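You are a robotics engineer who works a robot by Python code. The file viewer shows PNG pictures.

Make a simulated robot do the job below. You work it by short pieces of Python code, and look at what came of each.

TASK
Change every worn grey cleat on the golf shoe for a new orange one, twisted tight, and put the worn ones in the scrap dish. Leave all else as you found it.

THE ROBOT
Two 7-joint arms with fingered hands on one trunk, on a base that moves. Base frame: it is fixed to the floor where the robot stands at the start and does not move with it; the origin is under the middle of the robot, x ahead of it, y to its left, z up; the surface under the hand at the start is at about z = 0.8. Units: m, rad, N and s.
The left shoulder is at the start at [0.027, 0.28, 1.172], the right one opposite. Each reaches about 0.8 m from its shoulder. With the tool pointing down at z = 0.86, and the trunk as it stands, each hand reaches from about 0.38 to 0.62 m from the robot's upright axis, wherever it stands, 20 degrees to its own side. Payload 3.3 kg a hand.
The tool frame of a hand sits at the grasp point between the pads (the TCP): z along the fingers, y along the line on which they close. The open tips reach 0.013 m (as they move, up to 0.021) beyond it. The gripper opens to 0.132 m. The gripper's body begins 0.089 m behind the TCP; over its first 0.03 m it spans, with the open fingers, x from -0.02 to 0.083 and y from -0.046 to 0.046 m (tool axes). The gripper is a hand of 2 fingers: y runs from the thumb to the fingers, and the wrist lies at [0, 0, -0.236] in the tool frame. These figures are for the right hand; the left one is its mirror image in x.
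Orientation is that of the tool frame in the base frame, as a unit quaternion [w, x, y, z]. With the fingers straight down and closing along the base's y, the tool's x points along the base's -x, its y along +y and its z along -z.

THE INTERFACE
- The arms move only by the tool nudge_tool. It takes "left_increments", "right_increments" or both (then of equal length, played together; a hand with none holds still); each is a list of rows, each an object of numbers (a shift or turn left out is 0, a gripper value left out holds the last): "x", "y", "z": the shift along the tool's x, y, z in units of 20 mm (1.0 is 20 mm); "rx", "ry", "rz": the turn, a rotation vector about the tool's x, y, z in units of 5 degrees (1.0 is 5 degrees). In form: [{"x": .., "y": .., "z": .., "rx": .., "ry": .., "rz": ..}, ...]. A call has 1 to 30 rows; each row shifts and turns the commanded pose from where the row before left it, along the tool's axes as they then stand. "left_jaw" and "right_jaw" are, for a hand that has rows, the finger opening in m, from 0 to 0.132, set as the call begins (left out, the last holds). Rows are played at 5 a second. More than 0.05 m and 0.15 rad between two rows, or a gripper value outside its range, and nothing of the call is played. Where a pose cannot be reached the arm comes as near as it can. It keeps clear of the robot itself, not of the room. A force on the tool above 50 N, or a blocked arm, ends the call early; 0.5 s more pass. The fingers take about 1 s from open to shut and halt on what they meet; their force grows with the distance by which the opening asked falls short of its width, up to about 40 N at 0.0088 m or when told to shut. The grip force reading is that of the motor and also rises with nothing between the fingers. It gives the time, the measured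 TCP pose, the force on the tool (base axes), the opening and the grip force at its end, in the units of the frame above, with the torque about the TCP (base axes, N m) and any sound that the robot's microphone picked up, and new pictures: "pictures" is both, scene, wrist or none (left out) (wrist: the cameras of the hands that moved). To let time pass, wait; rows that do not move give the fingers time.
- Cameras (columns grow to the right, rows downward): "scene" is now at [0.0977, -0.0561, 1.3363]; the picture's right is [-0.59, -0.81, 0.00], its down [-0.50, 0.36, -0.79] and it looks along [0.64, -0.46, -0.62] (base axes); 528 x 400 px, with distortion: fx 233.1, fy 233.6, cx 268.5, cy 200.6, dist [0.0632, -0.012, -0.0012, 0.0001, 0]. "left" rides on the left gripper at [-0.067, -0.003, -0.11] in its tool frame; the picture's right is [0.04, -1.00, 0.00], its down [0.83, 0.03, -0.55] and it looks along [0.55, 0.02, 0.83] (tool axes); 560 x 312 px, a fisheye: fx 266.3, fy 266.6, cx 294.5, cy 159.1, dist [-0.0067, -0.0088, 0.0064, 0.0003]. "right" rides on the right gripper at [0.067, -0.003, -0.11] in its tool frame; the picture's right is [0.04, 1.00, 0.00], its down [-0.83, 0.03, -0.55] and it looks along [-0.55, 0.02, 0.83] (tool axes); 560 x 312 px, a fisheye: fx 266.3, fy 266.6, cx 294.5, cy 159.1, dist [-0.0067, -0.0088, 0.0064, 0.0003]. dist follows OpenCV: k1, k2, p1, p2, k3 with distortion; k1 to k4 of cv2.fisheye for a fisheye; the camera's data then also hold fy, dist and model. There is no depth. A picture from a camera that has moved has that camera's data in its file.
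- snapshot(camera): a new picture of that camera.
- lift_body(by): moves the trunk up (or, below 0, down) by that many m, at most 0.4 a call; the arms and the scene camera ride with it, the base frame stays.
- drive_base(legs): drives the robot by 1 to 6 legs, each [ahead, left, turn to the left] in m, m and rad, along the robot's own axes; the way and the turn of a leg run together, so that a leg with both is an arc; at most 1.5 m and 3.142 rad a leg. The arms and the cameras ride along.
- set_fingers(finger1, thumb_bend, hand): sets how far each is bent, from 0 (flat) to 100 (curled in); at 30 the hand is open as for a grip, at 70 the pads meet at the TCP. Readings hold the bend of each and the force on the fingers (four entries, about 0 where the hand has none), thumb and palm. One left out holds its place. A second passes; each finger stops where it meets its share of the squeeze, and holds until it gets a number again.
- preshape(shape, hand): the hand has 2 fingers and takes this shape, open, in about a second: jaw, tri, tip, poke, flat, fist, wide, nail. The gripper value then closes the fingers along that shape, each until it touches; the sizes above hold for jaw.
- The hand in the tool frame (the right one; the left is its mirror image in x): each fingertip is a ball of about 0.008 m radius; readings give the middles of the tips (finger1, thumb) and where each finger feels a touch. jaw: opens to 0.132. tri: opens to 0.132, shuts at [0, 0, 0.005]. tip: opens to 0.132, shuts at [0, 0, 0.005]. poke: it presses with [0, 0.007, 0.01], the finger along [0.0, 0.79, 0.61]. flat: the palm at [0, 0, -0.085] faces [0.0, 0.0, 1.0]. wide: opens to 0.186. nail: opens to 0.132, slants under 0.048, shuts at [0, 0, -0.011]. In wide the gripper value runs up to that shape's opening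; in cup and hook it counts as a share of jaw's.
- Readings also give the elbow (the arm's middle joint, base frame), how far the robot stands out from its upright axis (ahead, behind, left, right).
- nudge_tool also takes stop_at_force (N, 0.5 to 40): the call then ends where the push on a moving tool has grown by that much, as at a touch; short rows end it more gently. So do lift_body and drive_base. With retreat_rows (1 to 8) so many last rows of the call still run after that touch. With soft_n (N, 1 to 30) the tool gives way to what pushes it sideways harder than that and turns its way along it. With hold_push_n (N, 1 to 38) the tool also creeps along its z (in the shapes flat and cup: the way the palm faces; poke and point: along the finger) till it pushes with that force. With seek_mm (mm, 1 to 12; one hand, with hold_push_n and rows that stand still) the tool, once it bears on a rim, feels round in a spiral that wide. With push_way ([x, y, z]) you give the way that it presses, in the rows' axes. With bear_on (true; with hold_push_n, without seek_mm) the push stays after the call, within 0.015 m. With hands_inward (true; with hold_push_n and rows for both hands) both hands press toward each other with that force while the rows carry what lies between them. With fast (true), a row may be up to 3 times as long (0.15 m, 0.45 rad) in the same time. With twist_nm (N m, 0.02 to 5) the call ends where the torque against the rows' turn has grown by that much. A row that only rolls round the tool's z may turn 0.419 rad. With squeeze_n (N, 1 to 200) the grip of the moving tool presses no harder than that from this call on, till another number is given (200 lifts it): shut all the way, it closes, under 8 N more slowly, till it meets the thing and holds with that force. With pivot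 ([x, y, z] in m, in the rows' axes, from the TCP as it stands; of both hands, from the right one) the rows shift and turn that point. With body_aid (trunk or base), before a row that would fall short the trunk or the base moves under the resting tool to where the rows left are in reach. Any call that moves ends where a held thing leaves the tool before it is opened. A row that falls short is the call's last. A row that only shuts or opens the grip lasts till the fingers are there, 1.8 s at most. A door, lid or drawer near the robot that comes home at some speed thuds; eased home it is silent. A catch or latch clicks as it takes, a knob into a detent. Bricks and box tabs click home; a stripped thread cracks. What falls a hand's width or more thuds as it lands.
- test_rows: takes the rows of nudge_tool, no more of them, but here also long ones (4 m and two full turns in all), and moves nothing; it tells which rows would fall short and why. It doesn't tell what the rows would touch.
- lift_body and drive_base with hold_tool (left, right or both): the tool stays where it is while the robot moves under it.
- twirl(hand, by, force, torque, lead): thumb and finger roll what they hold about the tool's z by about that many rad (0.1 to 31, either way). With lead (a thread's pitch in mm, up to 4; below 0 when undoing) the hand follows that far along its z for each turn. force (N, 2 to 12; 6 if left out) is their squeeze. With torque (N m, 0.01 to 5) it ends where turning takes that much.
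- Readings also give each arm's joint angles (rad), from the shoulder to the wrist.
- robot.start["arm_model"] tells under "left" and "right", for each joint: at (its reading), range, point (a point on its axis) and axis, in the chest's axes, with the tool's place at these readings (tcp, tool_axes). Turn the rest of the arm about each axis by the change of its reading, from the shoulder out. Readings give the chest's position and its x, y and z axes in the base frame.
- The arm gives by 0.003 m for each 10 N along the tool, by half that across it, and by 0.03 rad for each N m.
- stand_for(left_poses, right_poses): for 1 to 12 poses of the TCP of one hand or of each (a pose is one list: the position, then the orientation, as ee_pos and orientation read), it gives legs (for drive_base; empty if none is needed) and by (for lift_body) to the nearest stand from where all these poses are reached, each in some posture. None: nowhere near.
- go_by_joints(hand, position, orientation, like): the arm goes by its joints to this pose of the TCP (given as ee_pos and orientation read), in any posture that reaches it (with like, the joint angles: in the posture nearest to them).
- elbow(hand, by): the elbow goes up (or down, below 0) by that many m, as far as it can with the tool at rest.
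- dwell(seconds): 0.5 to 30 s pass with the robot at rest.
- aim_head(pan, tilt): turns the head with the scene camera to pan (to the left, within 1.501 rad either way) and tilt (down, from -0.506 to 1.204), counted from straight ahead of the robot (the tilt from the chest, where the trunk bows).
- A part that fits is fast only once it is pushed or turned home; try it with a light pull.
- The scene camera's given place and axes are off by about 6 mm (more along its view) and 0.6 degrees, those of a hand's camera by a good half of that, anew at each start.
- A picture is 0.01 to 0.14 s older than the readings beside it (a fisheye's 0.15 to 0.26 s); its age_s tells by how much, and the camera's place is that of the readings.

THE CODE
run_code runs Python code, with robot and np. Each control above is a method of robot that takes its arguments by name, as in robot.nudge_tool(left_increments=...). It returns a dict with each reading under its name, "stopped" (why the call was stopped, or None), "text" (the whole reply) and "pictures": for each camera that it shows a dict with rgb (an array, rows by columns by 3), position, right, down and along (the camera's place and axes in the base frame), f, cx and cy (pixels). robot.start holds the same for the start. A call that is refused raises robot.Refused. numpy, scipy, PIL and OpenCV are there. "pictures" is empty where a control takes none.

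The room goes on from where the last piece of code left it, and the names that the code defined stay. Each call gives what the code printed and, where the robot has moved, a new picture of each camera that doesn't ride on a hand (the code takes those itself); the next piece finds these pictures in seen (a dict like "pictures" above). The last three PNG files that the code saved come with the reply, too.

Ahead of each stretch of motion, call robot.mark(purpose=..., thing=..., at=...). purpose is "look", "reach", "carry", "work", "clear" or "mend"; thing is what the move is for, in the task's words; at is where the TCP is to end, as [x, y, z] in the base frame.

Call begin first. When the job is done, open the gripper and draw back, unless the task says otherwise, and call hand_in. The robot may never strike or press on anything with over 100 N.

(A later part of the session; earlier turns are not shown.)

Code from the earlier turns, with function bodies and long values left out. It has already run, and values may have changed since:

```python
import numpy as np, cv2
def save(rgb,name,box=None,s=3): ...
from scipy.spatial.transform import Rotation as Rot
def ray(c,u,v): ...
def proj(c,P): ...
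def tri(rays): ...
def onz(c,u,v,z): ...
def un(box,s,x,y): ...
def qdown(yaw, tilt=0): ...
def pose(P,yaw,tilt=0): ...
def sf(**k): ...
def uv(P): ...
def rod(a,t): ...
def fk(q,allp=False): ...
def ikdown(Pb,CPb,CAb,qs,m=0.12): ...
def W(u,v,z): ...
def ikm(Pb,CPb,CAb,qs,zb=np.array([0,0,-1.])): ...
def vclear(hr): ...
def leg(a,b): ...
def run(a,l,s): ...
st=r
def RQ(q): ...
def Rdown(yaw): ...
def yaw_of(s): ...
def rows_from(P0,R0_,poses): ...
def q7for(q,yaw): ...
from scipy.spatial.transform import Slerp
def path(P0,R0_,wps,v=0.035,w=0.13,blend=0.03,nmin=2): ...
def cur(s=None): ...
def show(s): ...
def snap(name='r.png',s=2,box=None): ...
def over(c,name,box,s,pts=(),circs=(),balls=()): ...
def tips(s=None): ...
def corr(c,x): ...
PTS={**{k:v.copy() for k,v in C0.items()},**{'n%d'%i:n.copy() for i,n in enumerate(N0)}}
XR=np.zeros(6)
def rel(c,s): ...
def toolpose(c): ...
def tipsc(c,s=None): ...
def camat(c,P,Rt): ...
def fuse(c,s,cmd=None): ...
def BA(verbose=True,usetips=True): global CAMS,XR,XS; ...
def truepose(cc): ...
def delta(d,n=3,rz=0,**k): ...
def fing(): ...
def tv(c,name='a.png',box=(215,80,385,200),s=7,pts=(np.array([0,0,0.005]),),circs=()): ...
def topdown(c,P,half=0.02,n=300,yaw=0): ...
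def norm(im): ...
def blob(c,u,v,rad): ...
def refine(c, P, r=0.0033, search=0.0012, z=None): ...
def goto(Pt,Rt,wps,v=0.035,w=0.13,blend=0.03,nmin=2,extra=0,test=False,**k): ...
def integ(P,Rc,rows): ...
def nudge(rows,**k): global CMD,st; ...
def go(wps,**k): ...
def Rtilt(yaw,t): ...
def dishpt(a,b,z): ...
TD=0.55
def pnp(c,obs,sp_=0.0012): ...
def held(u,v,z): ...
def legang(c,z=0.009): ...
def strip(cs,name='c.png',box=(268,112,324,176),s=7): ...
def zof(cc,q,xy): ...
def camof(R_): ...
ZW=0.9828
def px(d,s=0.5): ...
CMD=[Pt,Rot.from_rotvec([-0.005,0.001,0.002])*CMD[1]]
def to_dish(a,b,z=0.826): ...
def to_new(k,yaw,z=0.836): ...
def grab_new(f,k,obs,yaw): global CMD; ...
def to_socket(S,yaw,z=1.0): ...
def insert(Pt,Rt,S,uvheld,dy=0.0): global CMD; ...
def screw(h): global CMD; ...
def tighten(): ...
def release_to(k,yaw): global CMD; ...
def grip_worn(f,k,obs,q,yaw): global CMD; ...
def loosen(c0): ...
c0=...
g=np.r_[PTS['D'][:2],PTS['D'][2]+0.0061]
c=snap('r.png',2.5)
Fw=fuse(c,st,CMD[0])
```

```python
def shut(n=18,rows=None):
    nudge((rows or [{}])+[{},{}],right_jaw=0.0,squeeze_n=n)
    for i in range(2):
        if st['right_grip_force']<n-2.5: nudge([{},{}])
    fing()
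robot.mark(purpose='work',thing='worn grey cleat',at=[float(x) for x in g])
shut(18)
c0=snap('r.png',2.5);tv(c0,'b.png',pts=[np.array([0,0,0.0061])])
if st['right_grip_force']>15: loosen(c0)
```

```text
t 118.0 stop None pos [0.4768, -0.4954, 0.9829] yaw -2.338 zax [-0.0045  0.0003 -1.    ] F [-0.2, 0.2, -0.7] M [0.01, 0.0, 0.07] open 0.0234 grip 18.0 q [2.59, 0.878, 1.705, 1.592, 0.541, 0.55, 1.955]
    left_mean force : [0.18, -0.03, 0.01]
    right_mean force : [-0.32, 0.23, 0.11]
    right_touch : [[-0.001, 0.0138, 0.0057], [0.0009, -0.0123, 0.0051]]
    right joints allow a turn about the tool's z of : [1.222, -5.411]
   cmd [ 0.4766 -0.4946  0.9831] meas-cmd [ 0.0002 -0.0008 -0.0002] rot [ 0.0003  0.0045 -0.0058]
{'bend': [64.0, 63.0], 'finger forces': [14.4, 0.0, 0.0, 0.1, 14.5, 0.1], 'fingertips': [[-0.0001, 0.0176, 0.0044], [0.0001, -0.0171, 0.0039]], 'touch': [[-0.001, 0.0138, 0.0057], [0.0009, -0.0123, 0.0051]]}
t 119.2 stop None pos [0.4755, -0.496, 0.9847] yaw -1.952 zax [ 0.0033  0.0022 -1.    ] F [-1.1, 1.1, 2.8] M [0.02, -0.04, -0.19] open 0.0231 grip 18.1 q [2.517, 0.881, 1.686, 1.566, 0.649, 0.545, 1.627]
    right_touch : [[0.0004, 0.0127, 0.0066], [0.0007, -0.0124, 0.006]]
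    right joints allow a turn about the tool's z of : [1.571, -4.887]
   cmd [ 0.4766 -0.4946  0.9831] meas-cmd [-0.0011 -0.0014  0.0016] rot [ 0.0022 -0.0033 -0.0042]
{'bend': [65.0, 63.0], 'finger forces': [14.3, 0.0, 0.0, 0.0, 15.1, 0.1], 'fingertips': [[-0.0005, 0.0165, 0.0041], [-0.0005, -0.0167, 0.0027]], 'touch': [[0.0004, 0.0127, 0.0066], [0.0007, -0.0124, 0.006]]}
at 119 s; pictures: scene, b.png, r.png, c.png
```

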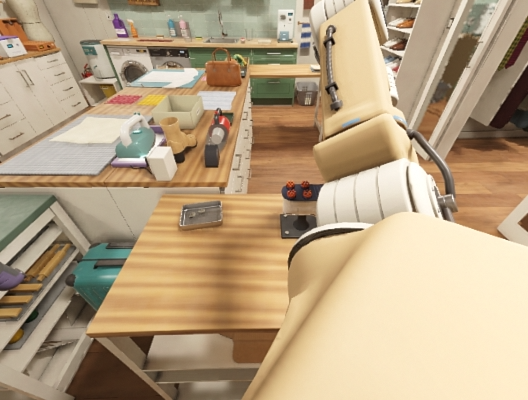

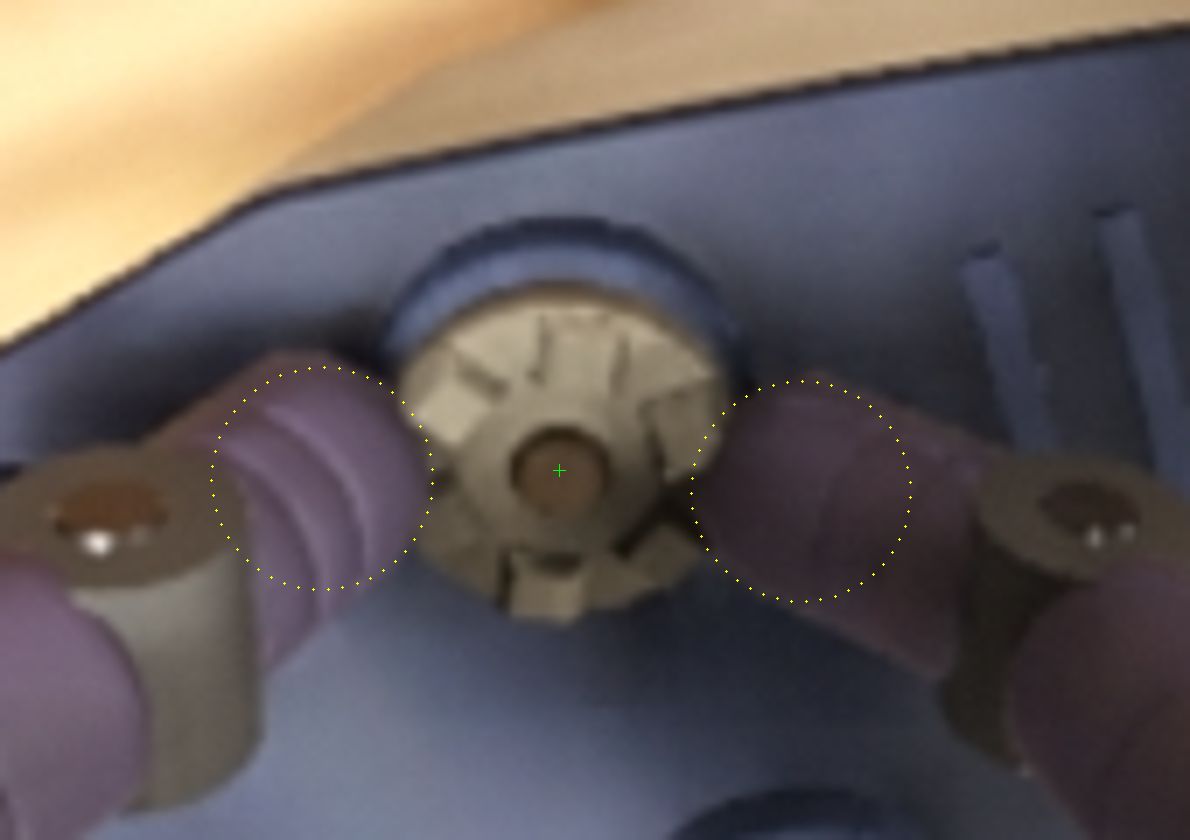

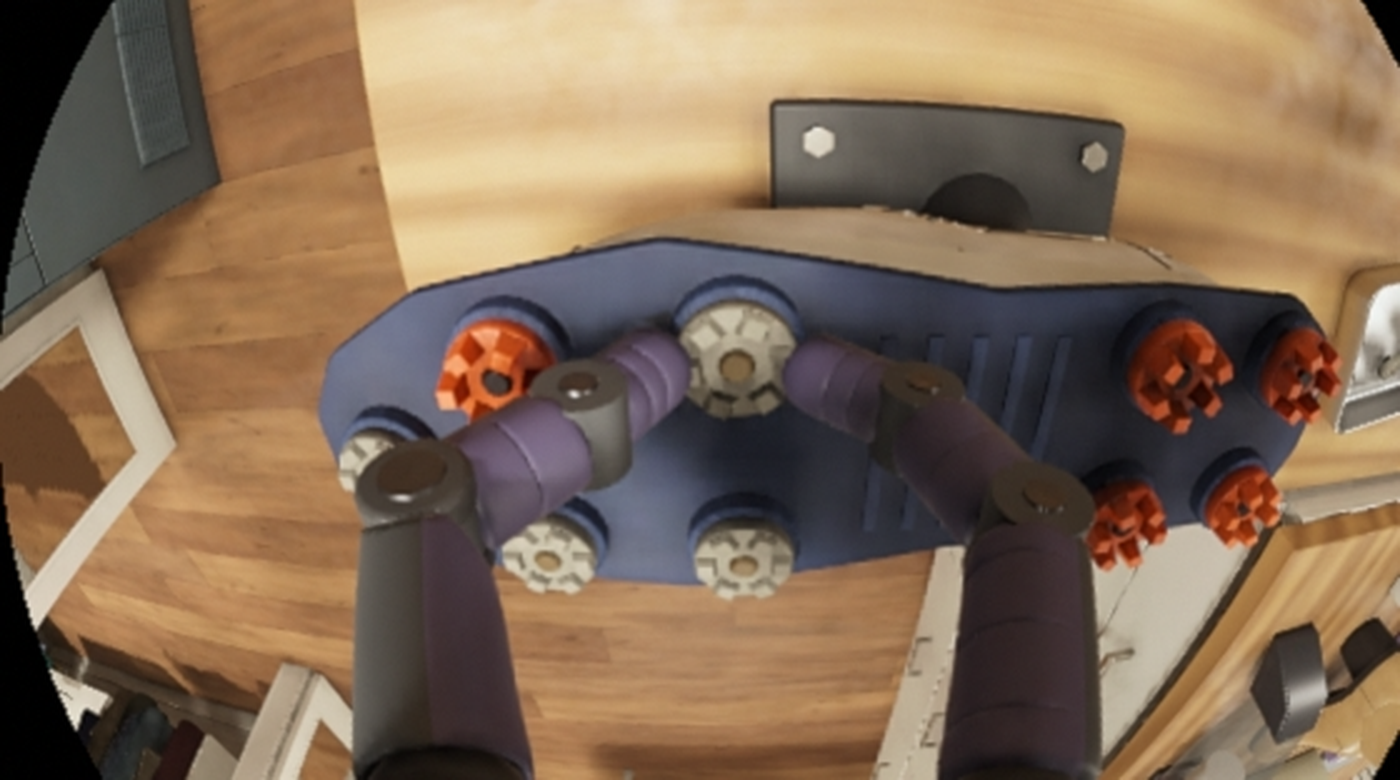

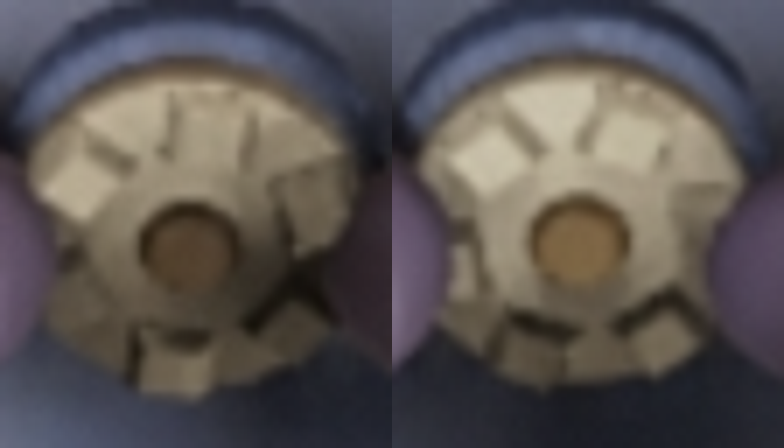

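```python
robot.mark(purpose='work',thing='worn grey cleat',at=[float(x) for x in g])
c0=snap('r.png',2.5)
nudge([{'z':0.05},{'z':0.04}],squeeze_n=27);fing()
nudge([{'rz':-0.7}]*4+[{},{}],twist_nm=0.45);fing()
c1=snap('r.png',2.5);strip([c0,c1])
```

```text
t 119.8 stop None pos [0.4754, -0.496, 0.9846] yaw -1.952 zax [ 0.0033  0.0022 -1.    ] F [-1.0, 1.0, 7.2] M [0.01, -0.04, -0.17] open 0.0228 grip 26.8 q [2.517, 0.883, 1.688, 1.562, 0.649, 0.545, 1.627]
    right_touch : [[-0.0004, 0.0131, 0.0067], [0.0008, -0.0123, 0.0053]]
    right joints allow a turn about the tool's z of : [1.571, -4.887]
   cmd [ 0.4766 -0.4946  0.9813] meas-cmd [-0.0012 -0.0014  0.0033] rot [ 0.0022 -0.0033 -0.0042]
{'bend': [65.0, 64.0], 'finger forces': [22.5, 0.1, 0.0, 0.0, 24.1, 0.0], 'fingertips': [[-0.0005, 0.0165, 0.0041], [0.001, -0.0162, 0.0021]], 'touch': [[-0.0004, 0.0131, 0.0067], [0.0008, -0.0123, 0.0053]]}
t 121.1 stop None pos [0.4753, -0.4961, 0.9848] yaw -1.711 zax [-0.0015 -0.0013 -1.    ] F [-0.4, 1.0, 7.7] M [-0.01, 0.0, -0.05] open 0.0227 grip 27.4 q [2.466, 0.88, 1.676, 1.562, 0.714, 0.518, 1.415]
    left_mean force : [0.14, 0.04, -0.26]
    right_mean force : [-0.2, 0.1, 7.8]
    right_touch : [[-0.0004, 0.0131, 0.0061], [-0.0001, -0.0121, 0.0054]]
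    right joints allow a turn about the tool's z of : [1.92, -4.712]
   cmd [ 0.4766 -0.4946  0.9813] meas-cmd [-0.0013 -0.0015  0.0035] rot [-0.0013  0.0015 -0.0072]
{'bend': [65.0, 64.0], 'finger forces': [22.9, 0.0, 0.1, 0.1, 23.6, 0.0], 'fingertips': [[-0.0005, 0.0165, 0.0041], [0.001, -0.0162, 0.0021]], 'touch': [[-0.0004, 0.0131, 0.0061], [-0.0001, -0.0121, 0.0054]]}
at 121 s; pictures: scene, r.png, c.png
```

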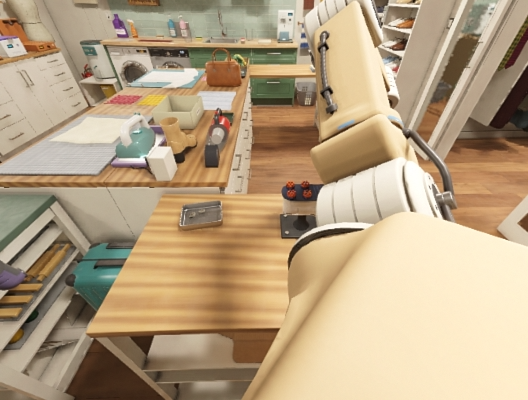

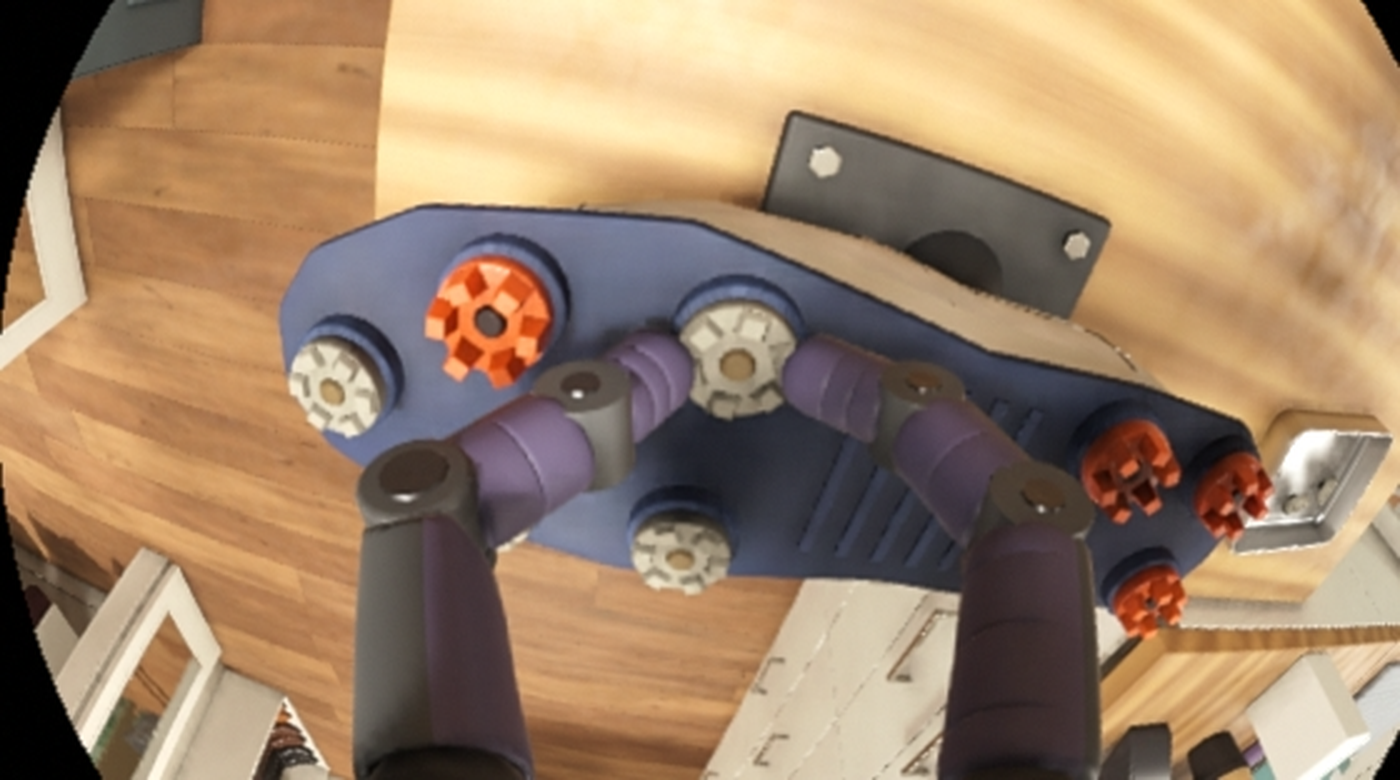

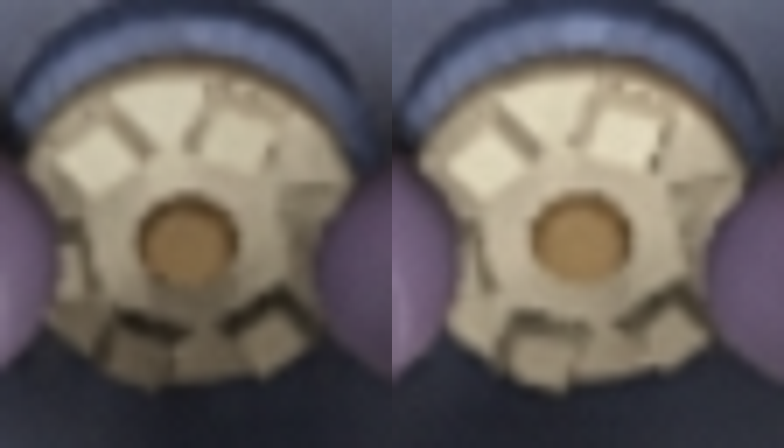

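```python
def unscrew(deg,dz):
    n=int(np.ceil((deg-30)/17.5));rows=[{'rz':-1.5,'z':-dz/0.02/2},{'rz':-2.5,'z':-dz/0.02/2}]+[{'rz':-(deg-30)/5/n}]*n+[{'rz':-2},{}]
    nudge(rows,squeeze_n=5,twist_nm=0.15);fing()
    c=snap('r.png',2.5);tv(c,'b.png',pts=[np.array([0,0,0.004])])
def pull():
    nudge([{'z':-0.03},{'z':-0.05}]+[{'z':-0.12}]*4,squeeze_n=16,stop_at_force=12);fing()
    c=snap('r.png',2.5);tv(c,pts=[np.array([0,0,0.004])])
unscrew(258,0.0012)
```

```text
t 124.9 stop None pos [0.476, -0.4957, 0.9853] yaw 2.798 zax [ 0.0046  0.0033 -1.    ] F [1.2, 0.9, 6.8] M [0.01, 0.02, -0.03] open 0.0226 grip 5.1 q [1.977, 0.901, 1.564, 1.421, 1.306, 0.286, -2.801]
    right_touch : [[-0.0004, 0.0131, 0.005], [0.0, -0.0128, 0.0051]]
    right joints allow a turn about the tool's z of : [6.283, -0.175]
   cmd [ 0.4766 -0.4946  0.9825] meas-cmd [-0.0006 -0.0011  0.0028] rot [ 0.0033 -0.0046 -0.0014]
{'bend': [64.0, 64.0], 'finger forces': [5.0, 0.0, 0.1, 0.1, 6.8, 0.0], 'fingertips': [[-0.0001, 0.0195, 0.0036], [0.0004, -0.0181, 0.0052]], 'touch': [[-0.0004, 0.0131, 0.005], [0.0, -0.0128, 0.0051]]}
at 125 s; pictures: scene, r.png, b.png
```

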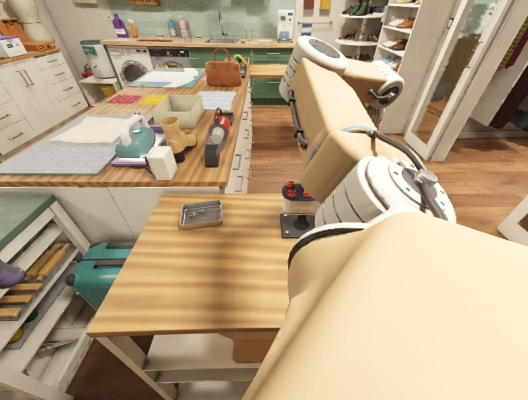

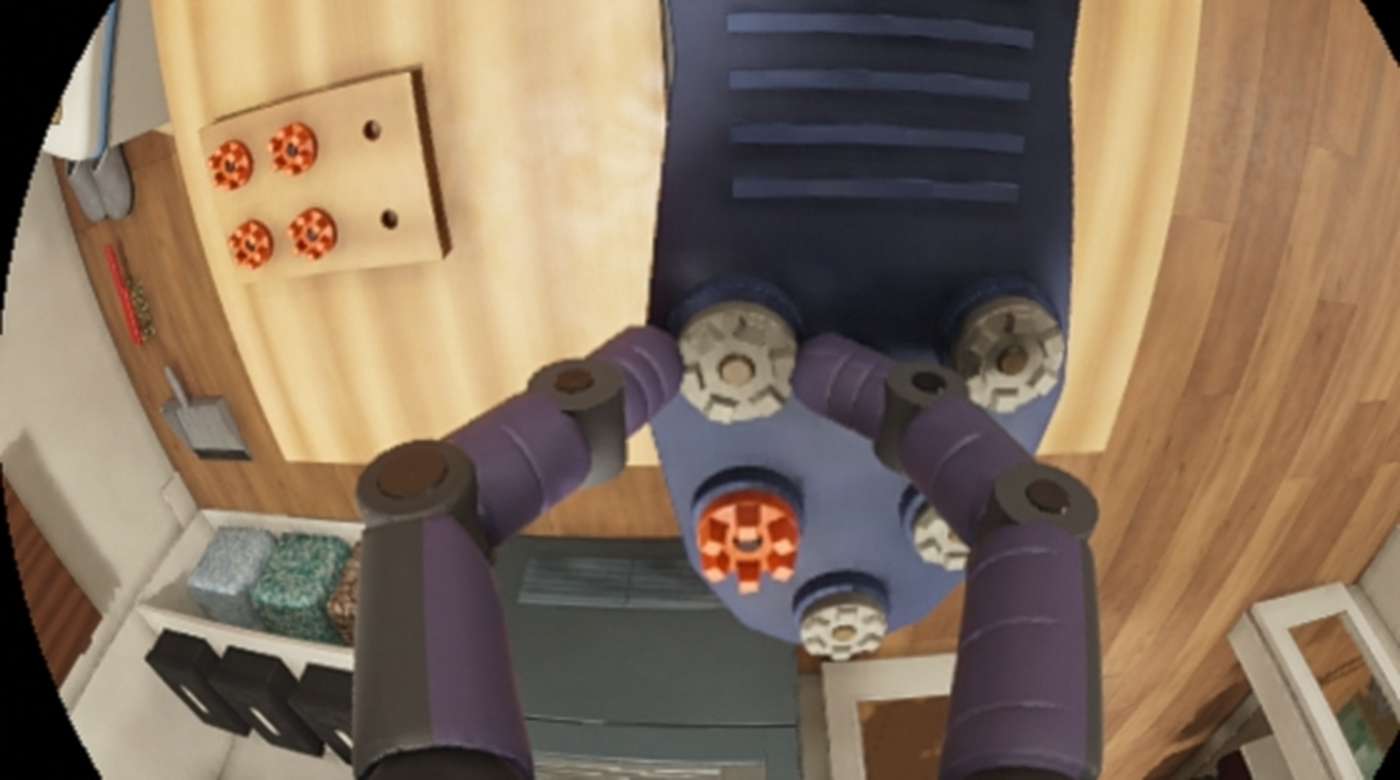

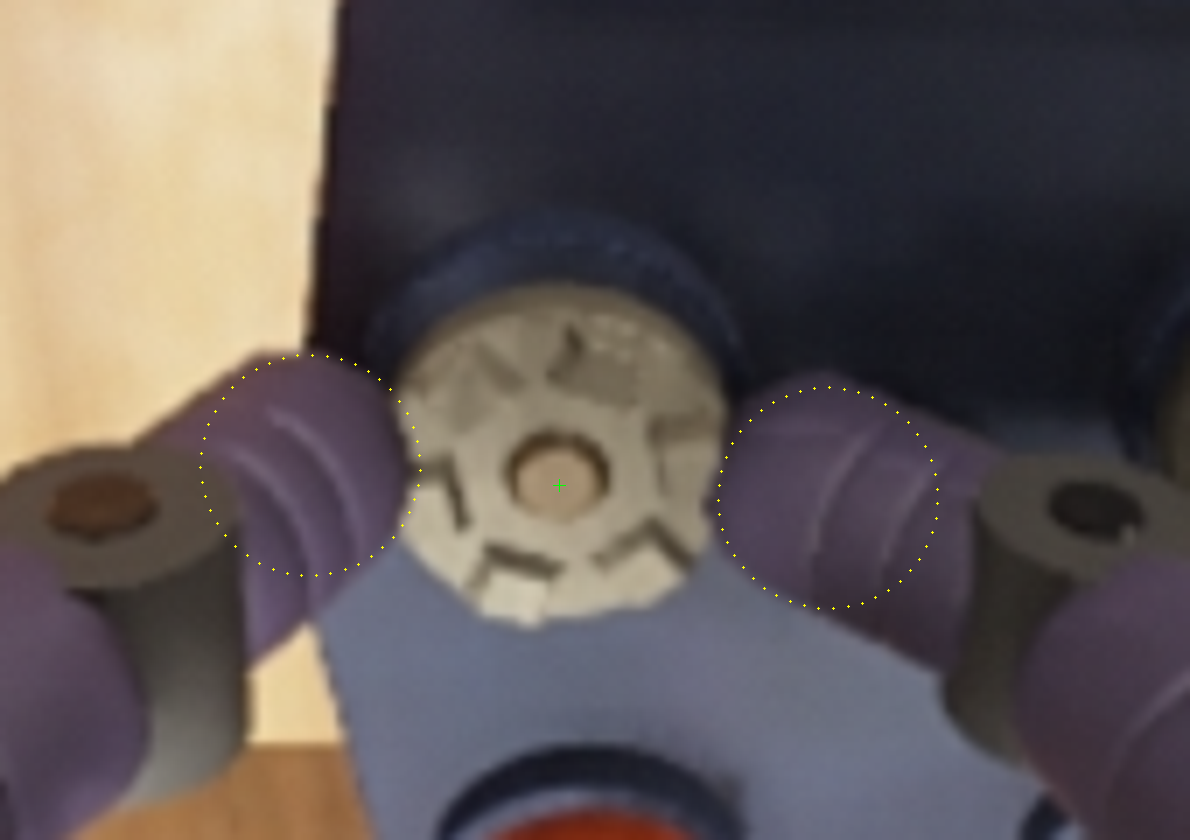

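```python
def pull():
    nudge([{},{'z':-0.05},{'z':-0.08}]+[{'z':-0.12}]*4,squeeze_n=15,stop_at_force=14);fing()
    c=snap('r.png',2.5);tv(c,pts=[np.array([0,0,0.004])])
pull()
```

```text
t 126.6 stop None pos [0.4766, -0.495, 0.9943] yaw 2.794 zax [ 0.0063  0.0009 -1.    ] F [0.5, 0.1, 0.2] M [0.03, -0.02, -0.02] open 0.0207 grip 15.5 q [2.028, 0.888, 1.546, 1.445, 1.279, 0.314, -2.822]
    right_touch : [[0.0007, 0.0129, 0.0066], [0.0003, -0.0121, 0.0069]]
    right joints allow a turn about the tool's z of : [6.283, -0.175]
   cmd [ 0.4766 -0.4946  0.9947] meas-cmd [-0.     -0.0004 -0.0004] rot [ 0.0009 -0.0063 -0.0054]
{'bend': [64.0, 64.0], 'finger forces': [11.7, 0.0, 0.0, 0.0, 11.4, 0.1], 'fingertips': [[0.0002, 0.0185, 0.0055], [0.0002, -0.0175, 0.0036]], 'touch': [[0.0007, 0.0129, 0.0066], [0.0003, -0.0121, 0.0069]]}
at 127 s; pictures: scene, r.png, a.png
```

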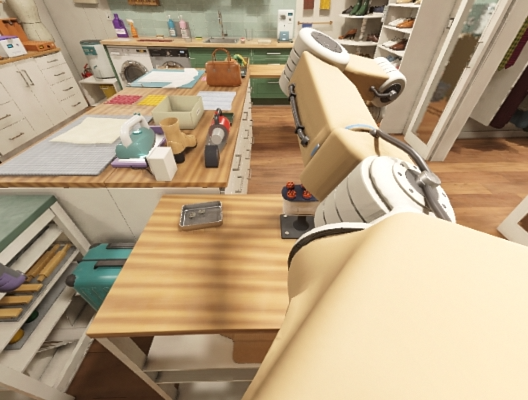

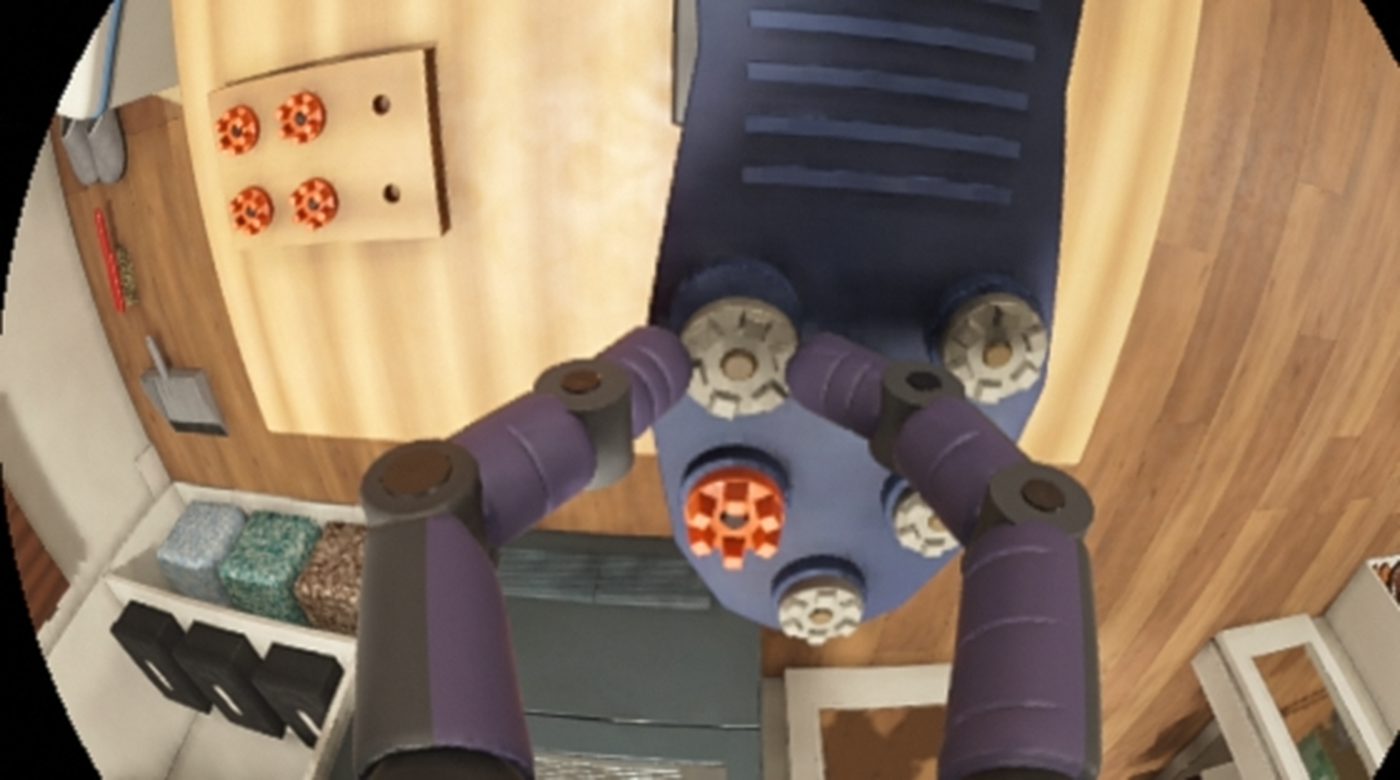

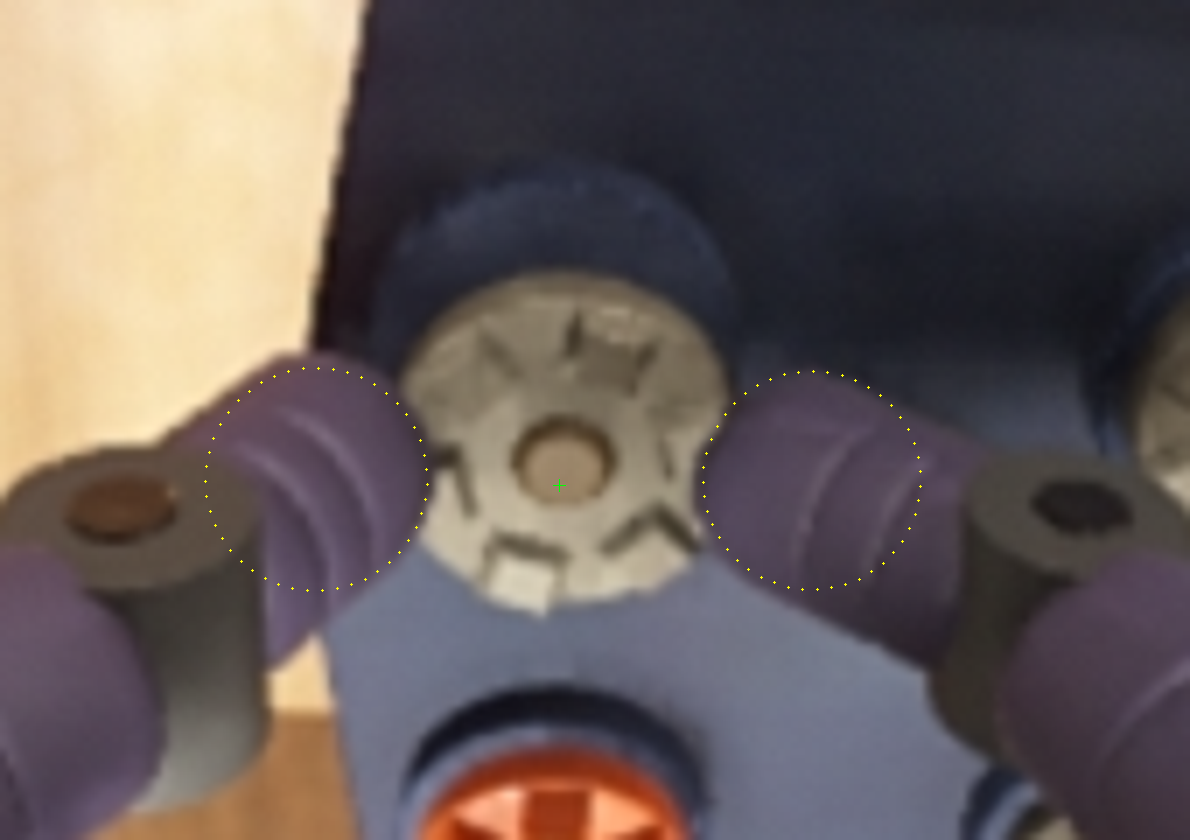

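```python
c0=snap('r.png',2.5)
robot.mark(purpose='carry',thing='worn grey cleat',at=[float(x) for x in dishpt(0.008,0.02,0.826)])
nudge([{'z':-0.05},{'z':-0.05},{'z':-0.05},{}],squeeze_n=4);fing()
c1=snap('r.png',2.5);strip([c0,c1]);tv(c1,pts=[np.array([0,0,0.004])])
```

```text
t 127.8 stop None pos [0.4766, -0.4966, 0.9955] yaw 2.794 zax [ 0.0086  0.0026 -1.    ] F [-0.3, -0.5, 0.3] M [-0.01, 0.01, 0.01] open 0.0208 grip 4.2 q [2.037, 0.885, 1.536, 1.443, 1.286, 0.321, -2.817]
    right_touch : [[0.0005, 0.013, 0.0076], [0.0005, -0.012, 0.0069]]
    right joints allow a turn about the tool's z of : [6.283, -0.175]
   cmd [ 0.4766 -0.4946  0.9977] meas-cmd [-0.     -0.002  -0.0022] rot [ 0.0026 -0.0086 -0.0054]
{'bend': [63.0, 64.0], 'finger forces': [3.3, 0.0, 0.1, 0.0, 3.2, 0.0], 'fingertips': [[-0.0005, 0.0186, 0.0043], [-0.0002, -0.0178, 0.0052]], 'touch': [[0.0005, 0.013, 0.0076], [0.0005, -0.012, 0.0069]]}
at 128 s; pictures: scene, r.png, c.png, a.png
```

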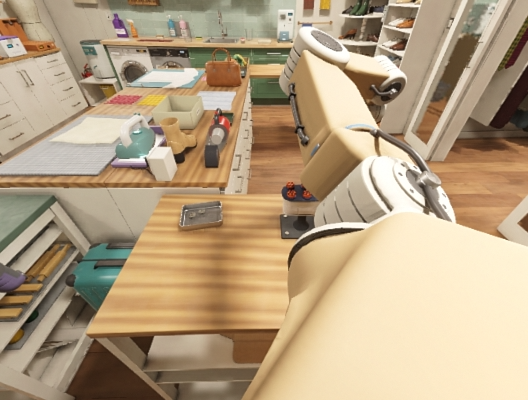

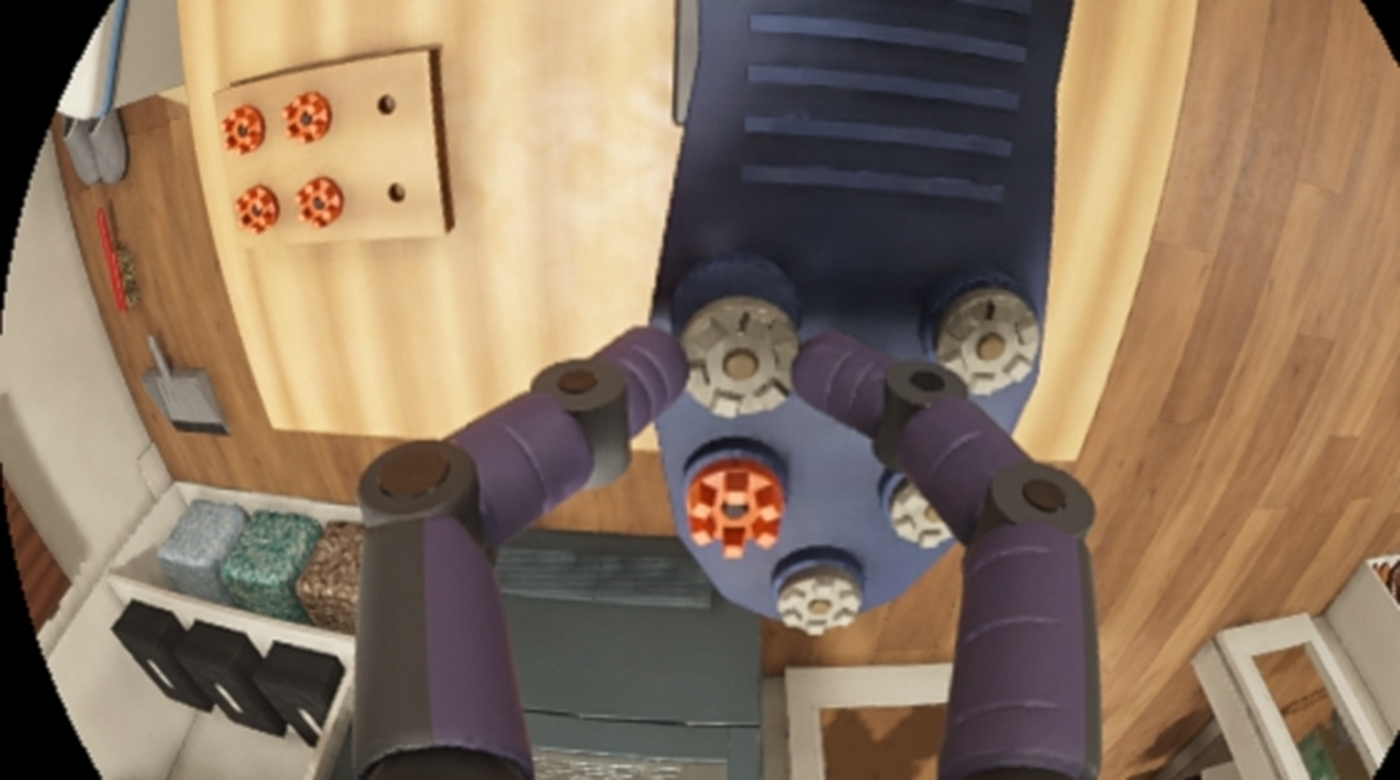

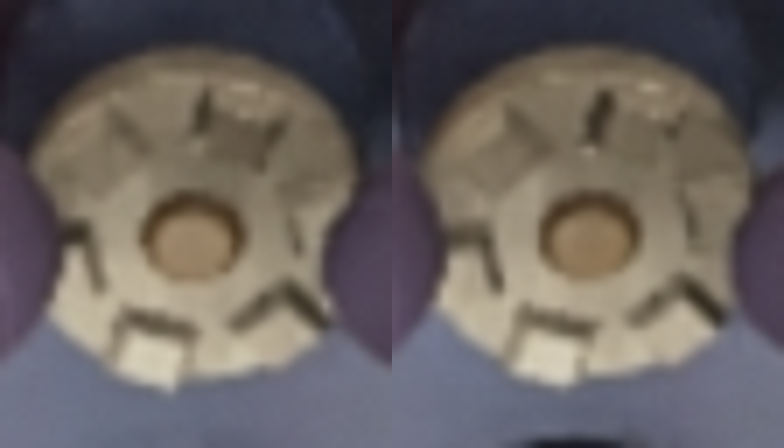

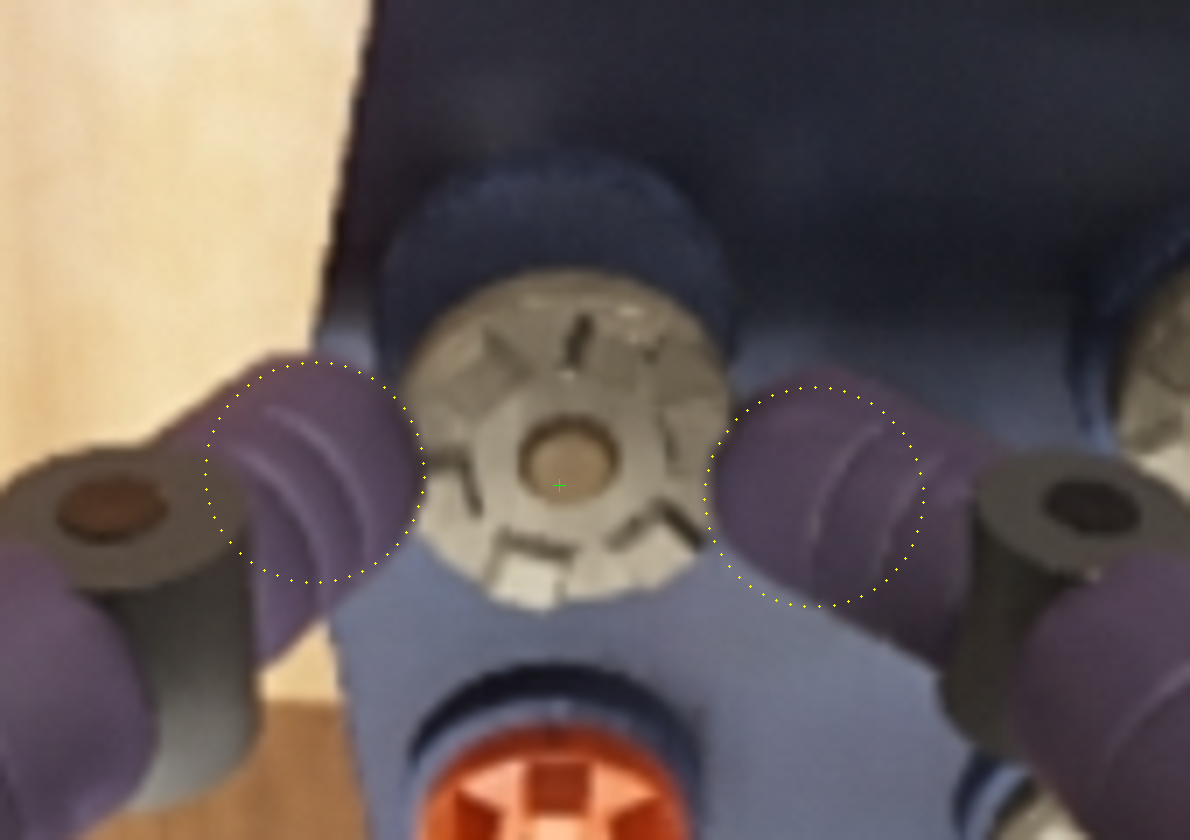

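```python
def to_dish(a,b,z=0.826,sq=4):
    spot=dishpt(a,b,z)
    robot.mark(purpose='carry',thing='worn grey cleat',at=[float(x) for x in spot])
    u0=uv(CMD[0]);Rm=Slerp([0,1],Rot.concatenate([CMD[1],Rtilt(2.0,TD)]))((0.88-u0[0])/(1.08-u0[0]))
    go([(np.r_[CMD[0][:2],1.03],CMD[1]),(W(0.88,-0.33,1.025),Rm),(spot+[0,0,0.045],Rtilt(2.0,TD)),(spot,Rtilt(2.0,TD))],v=0.04,squeeze_n=sq,blend=0.025)
    ok=st['stopped'] is None and st['right_opening']>0.015 and 'right_touch' in st
    if ok:
        robot.mark(purpose='clear',thing='worn grey cleat',at=[float(x) for x in spot+[0,0,0.06]])
        nudge([{}],right_jaw=0.036,squeeze_n=18)
    return ok
def to_new(k,yaw,z=0.838):
    tg=PTS[k].copy();tg[2]=z
    robot.mark(purpose='reach',thing='new orange cleat',at=[float(x) for x in tg])
    Rm=Slerp([0,1],Rot.concatenate([CMD[1],Rdown(yaw)]))(0.6)
    go([(CMD[0]+[0,0,0.06],CMD[1]),(W(0.83,-0.16,0.895),Rm),(np.r_[tg[:2],0.875],Rdown(yaw)),(tg,Rdown(yaw))],extra=3,blend=0.025)
    c=snap('r.png',2.5);f=fuse(c,st,CMD[0])
    over(corr(f,XR),'a.png',(200,70,400,240),6,pts=[PTS['n%d'%i] for i in range(6)])
    return f
if to_dish(0.010,0.020):
    Rd=snap('b.png',2)
    Fn=to_new('n4',1.997)
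```

```text
t 131.8 stop None pos [0.914, -0.7189, 0.8251] yaw 1.995 zax [ 0.2178 -0.4754 -0.8524] F [0.1, 1.3, -0.1] M [-0.01, 0.0, -0.01] open 0.0203 grip 4.0 q [1.353, 0.197, 2.196, 0.82, 0.6, -0.199, -0.791]
    right_touch : [[-0.0002, 0.0124, 0.0073], [-0.0001, -0.0113, 0.0071]]
    right joints allow a turn about the tool's z of : [4.014, -6.283]
   cmd [ 0.9147 -0.7176  0.826 ] meas-cmd [-0.0007 -0.0013 -0.0009] rot [ 0.001  -0.003  -0.0047]
t 132.8 stop None pos [0.9138, -0.7189, 0.8247] yaw 1.993 zax [ 0.2158 -0.4746 -0.8534] F [-0.2, -0.3, 0.3] M [0.0, -0.03, 0.01] open 0.0357 grip 0.1 q [1.351, 0.197, 2.196, 0.819, 0.6, -0.199, -0.791]
    left_mean force : [0.21, -0.22, 0.02]
    right_mean force : [0.39, 0.13, 0.19]
    right joints allow a turn about the tool's z of : [4.014, -6.283]
   cmd [ 0.9147 -0.7176  0.826 ] meas-cmd [-0.0009 -0.0013 -0.0013] rot [ 0.0025 -0.0017 -0.0066]
t 137.3 stop None pos [0.5818, -0.306, 0.8373] yaw 1.996 zax [ 0.0055  0.0012 -1.    ] F [0.0, -0.2, 0.7] M [0.01, 0.04, 0.05] open 0.0357 grip 0.2 q [1.447, 0.822, 2.281, 2.232, 1.124, -0.435, -2.627]
    left_mean force : [0.08, 0.14, 0.12]
    right_mean force : [-0.45, 0.07, -0.51]
    right joints allow a turn about the tool's z of : [5.585, -0.349]
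   cmd [ 0.5823 -0.3061  0.838 ] meas-cmd [-0.0005  0.0001 -0.0007] rot [ 0.0012 -0.0055 -0.0014]
at 137 s; pictures: scene, b.png, r.png, a.png
```

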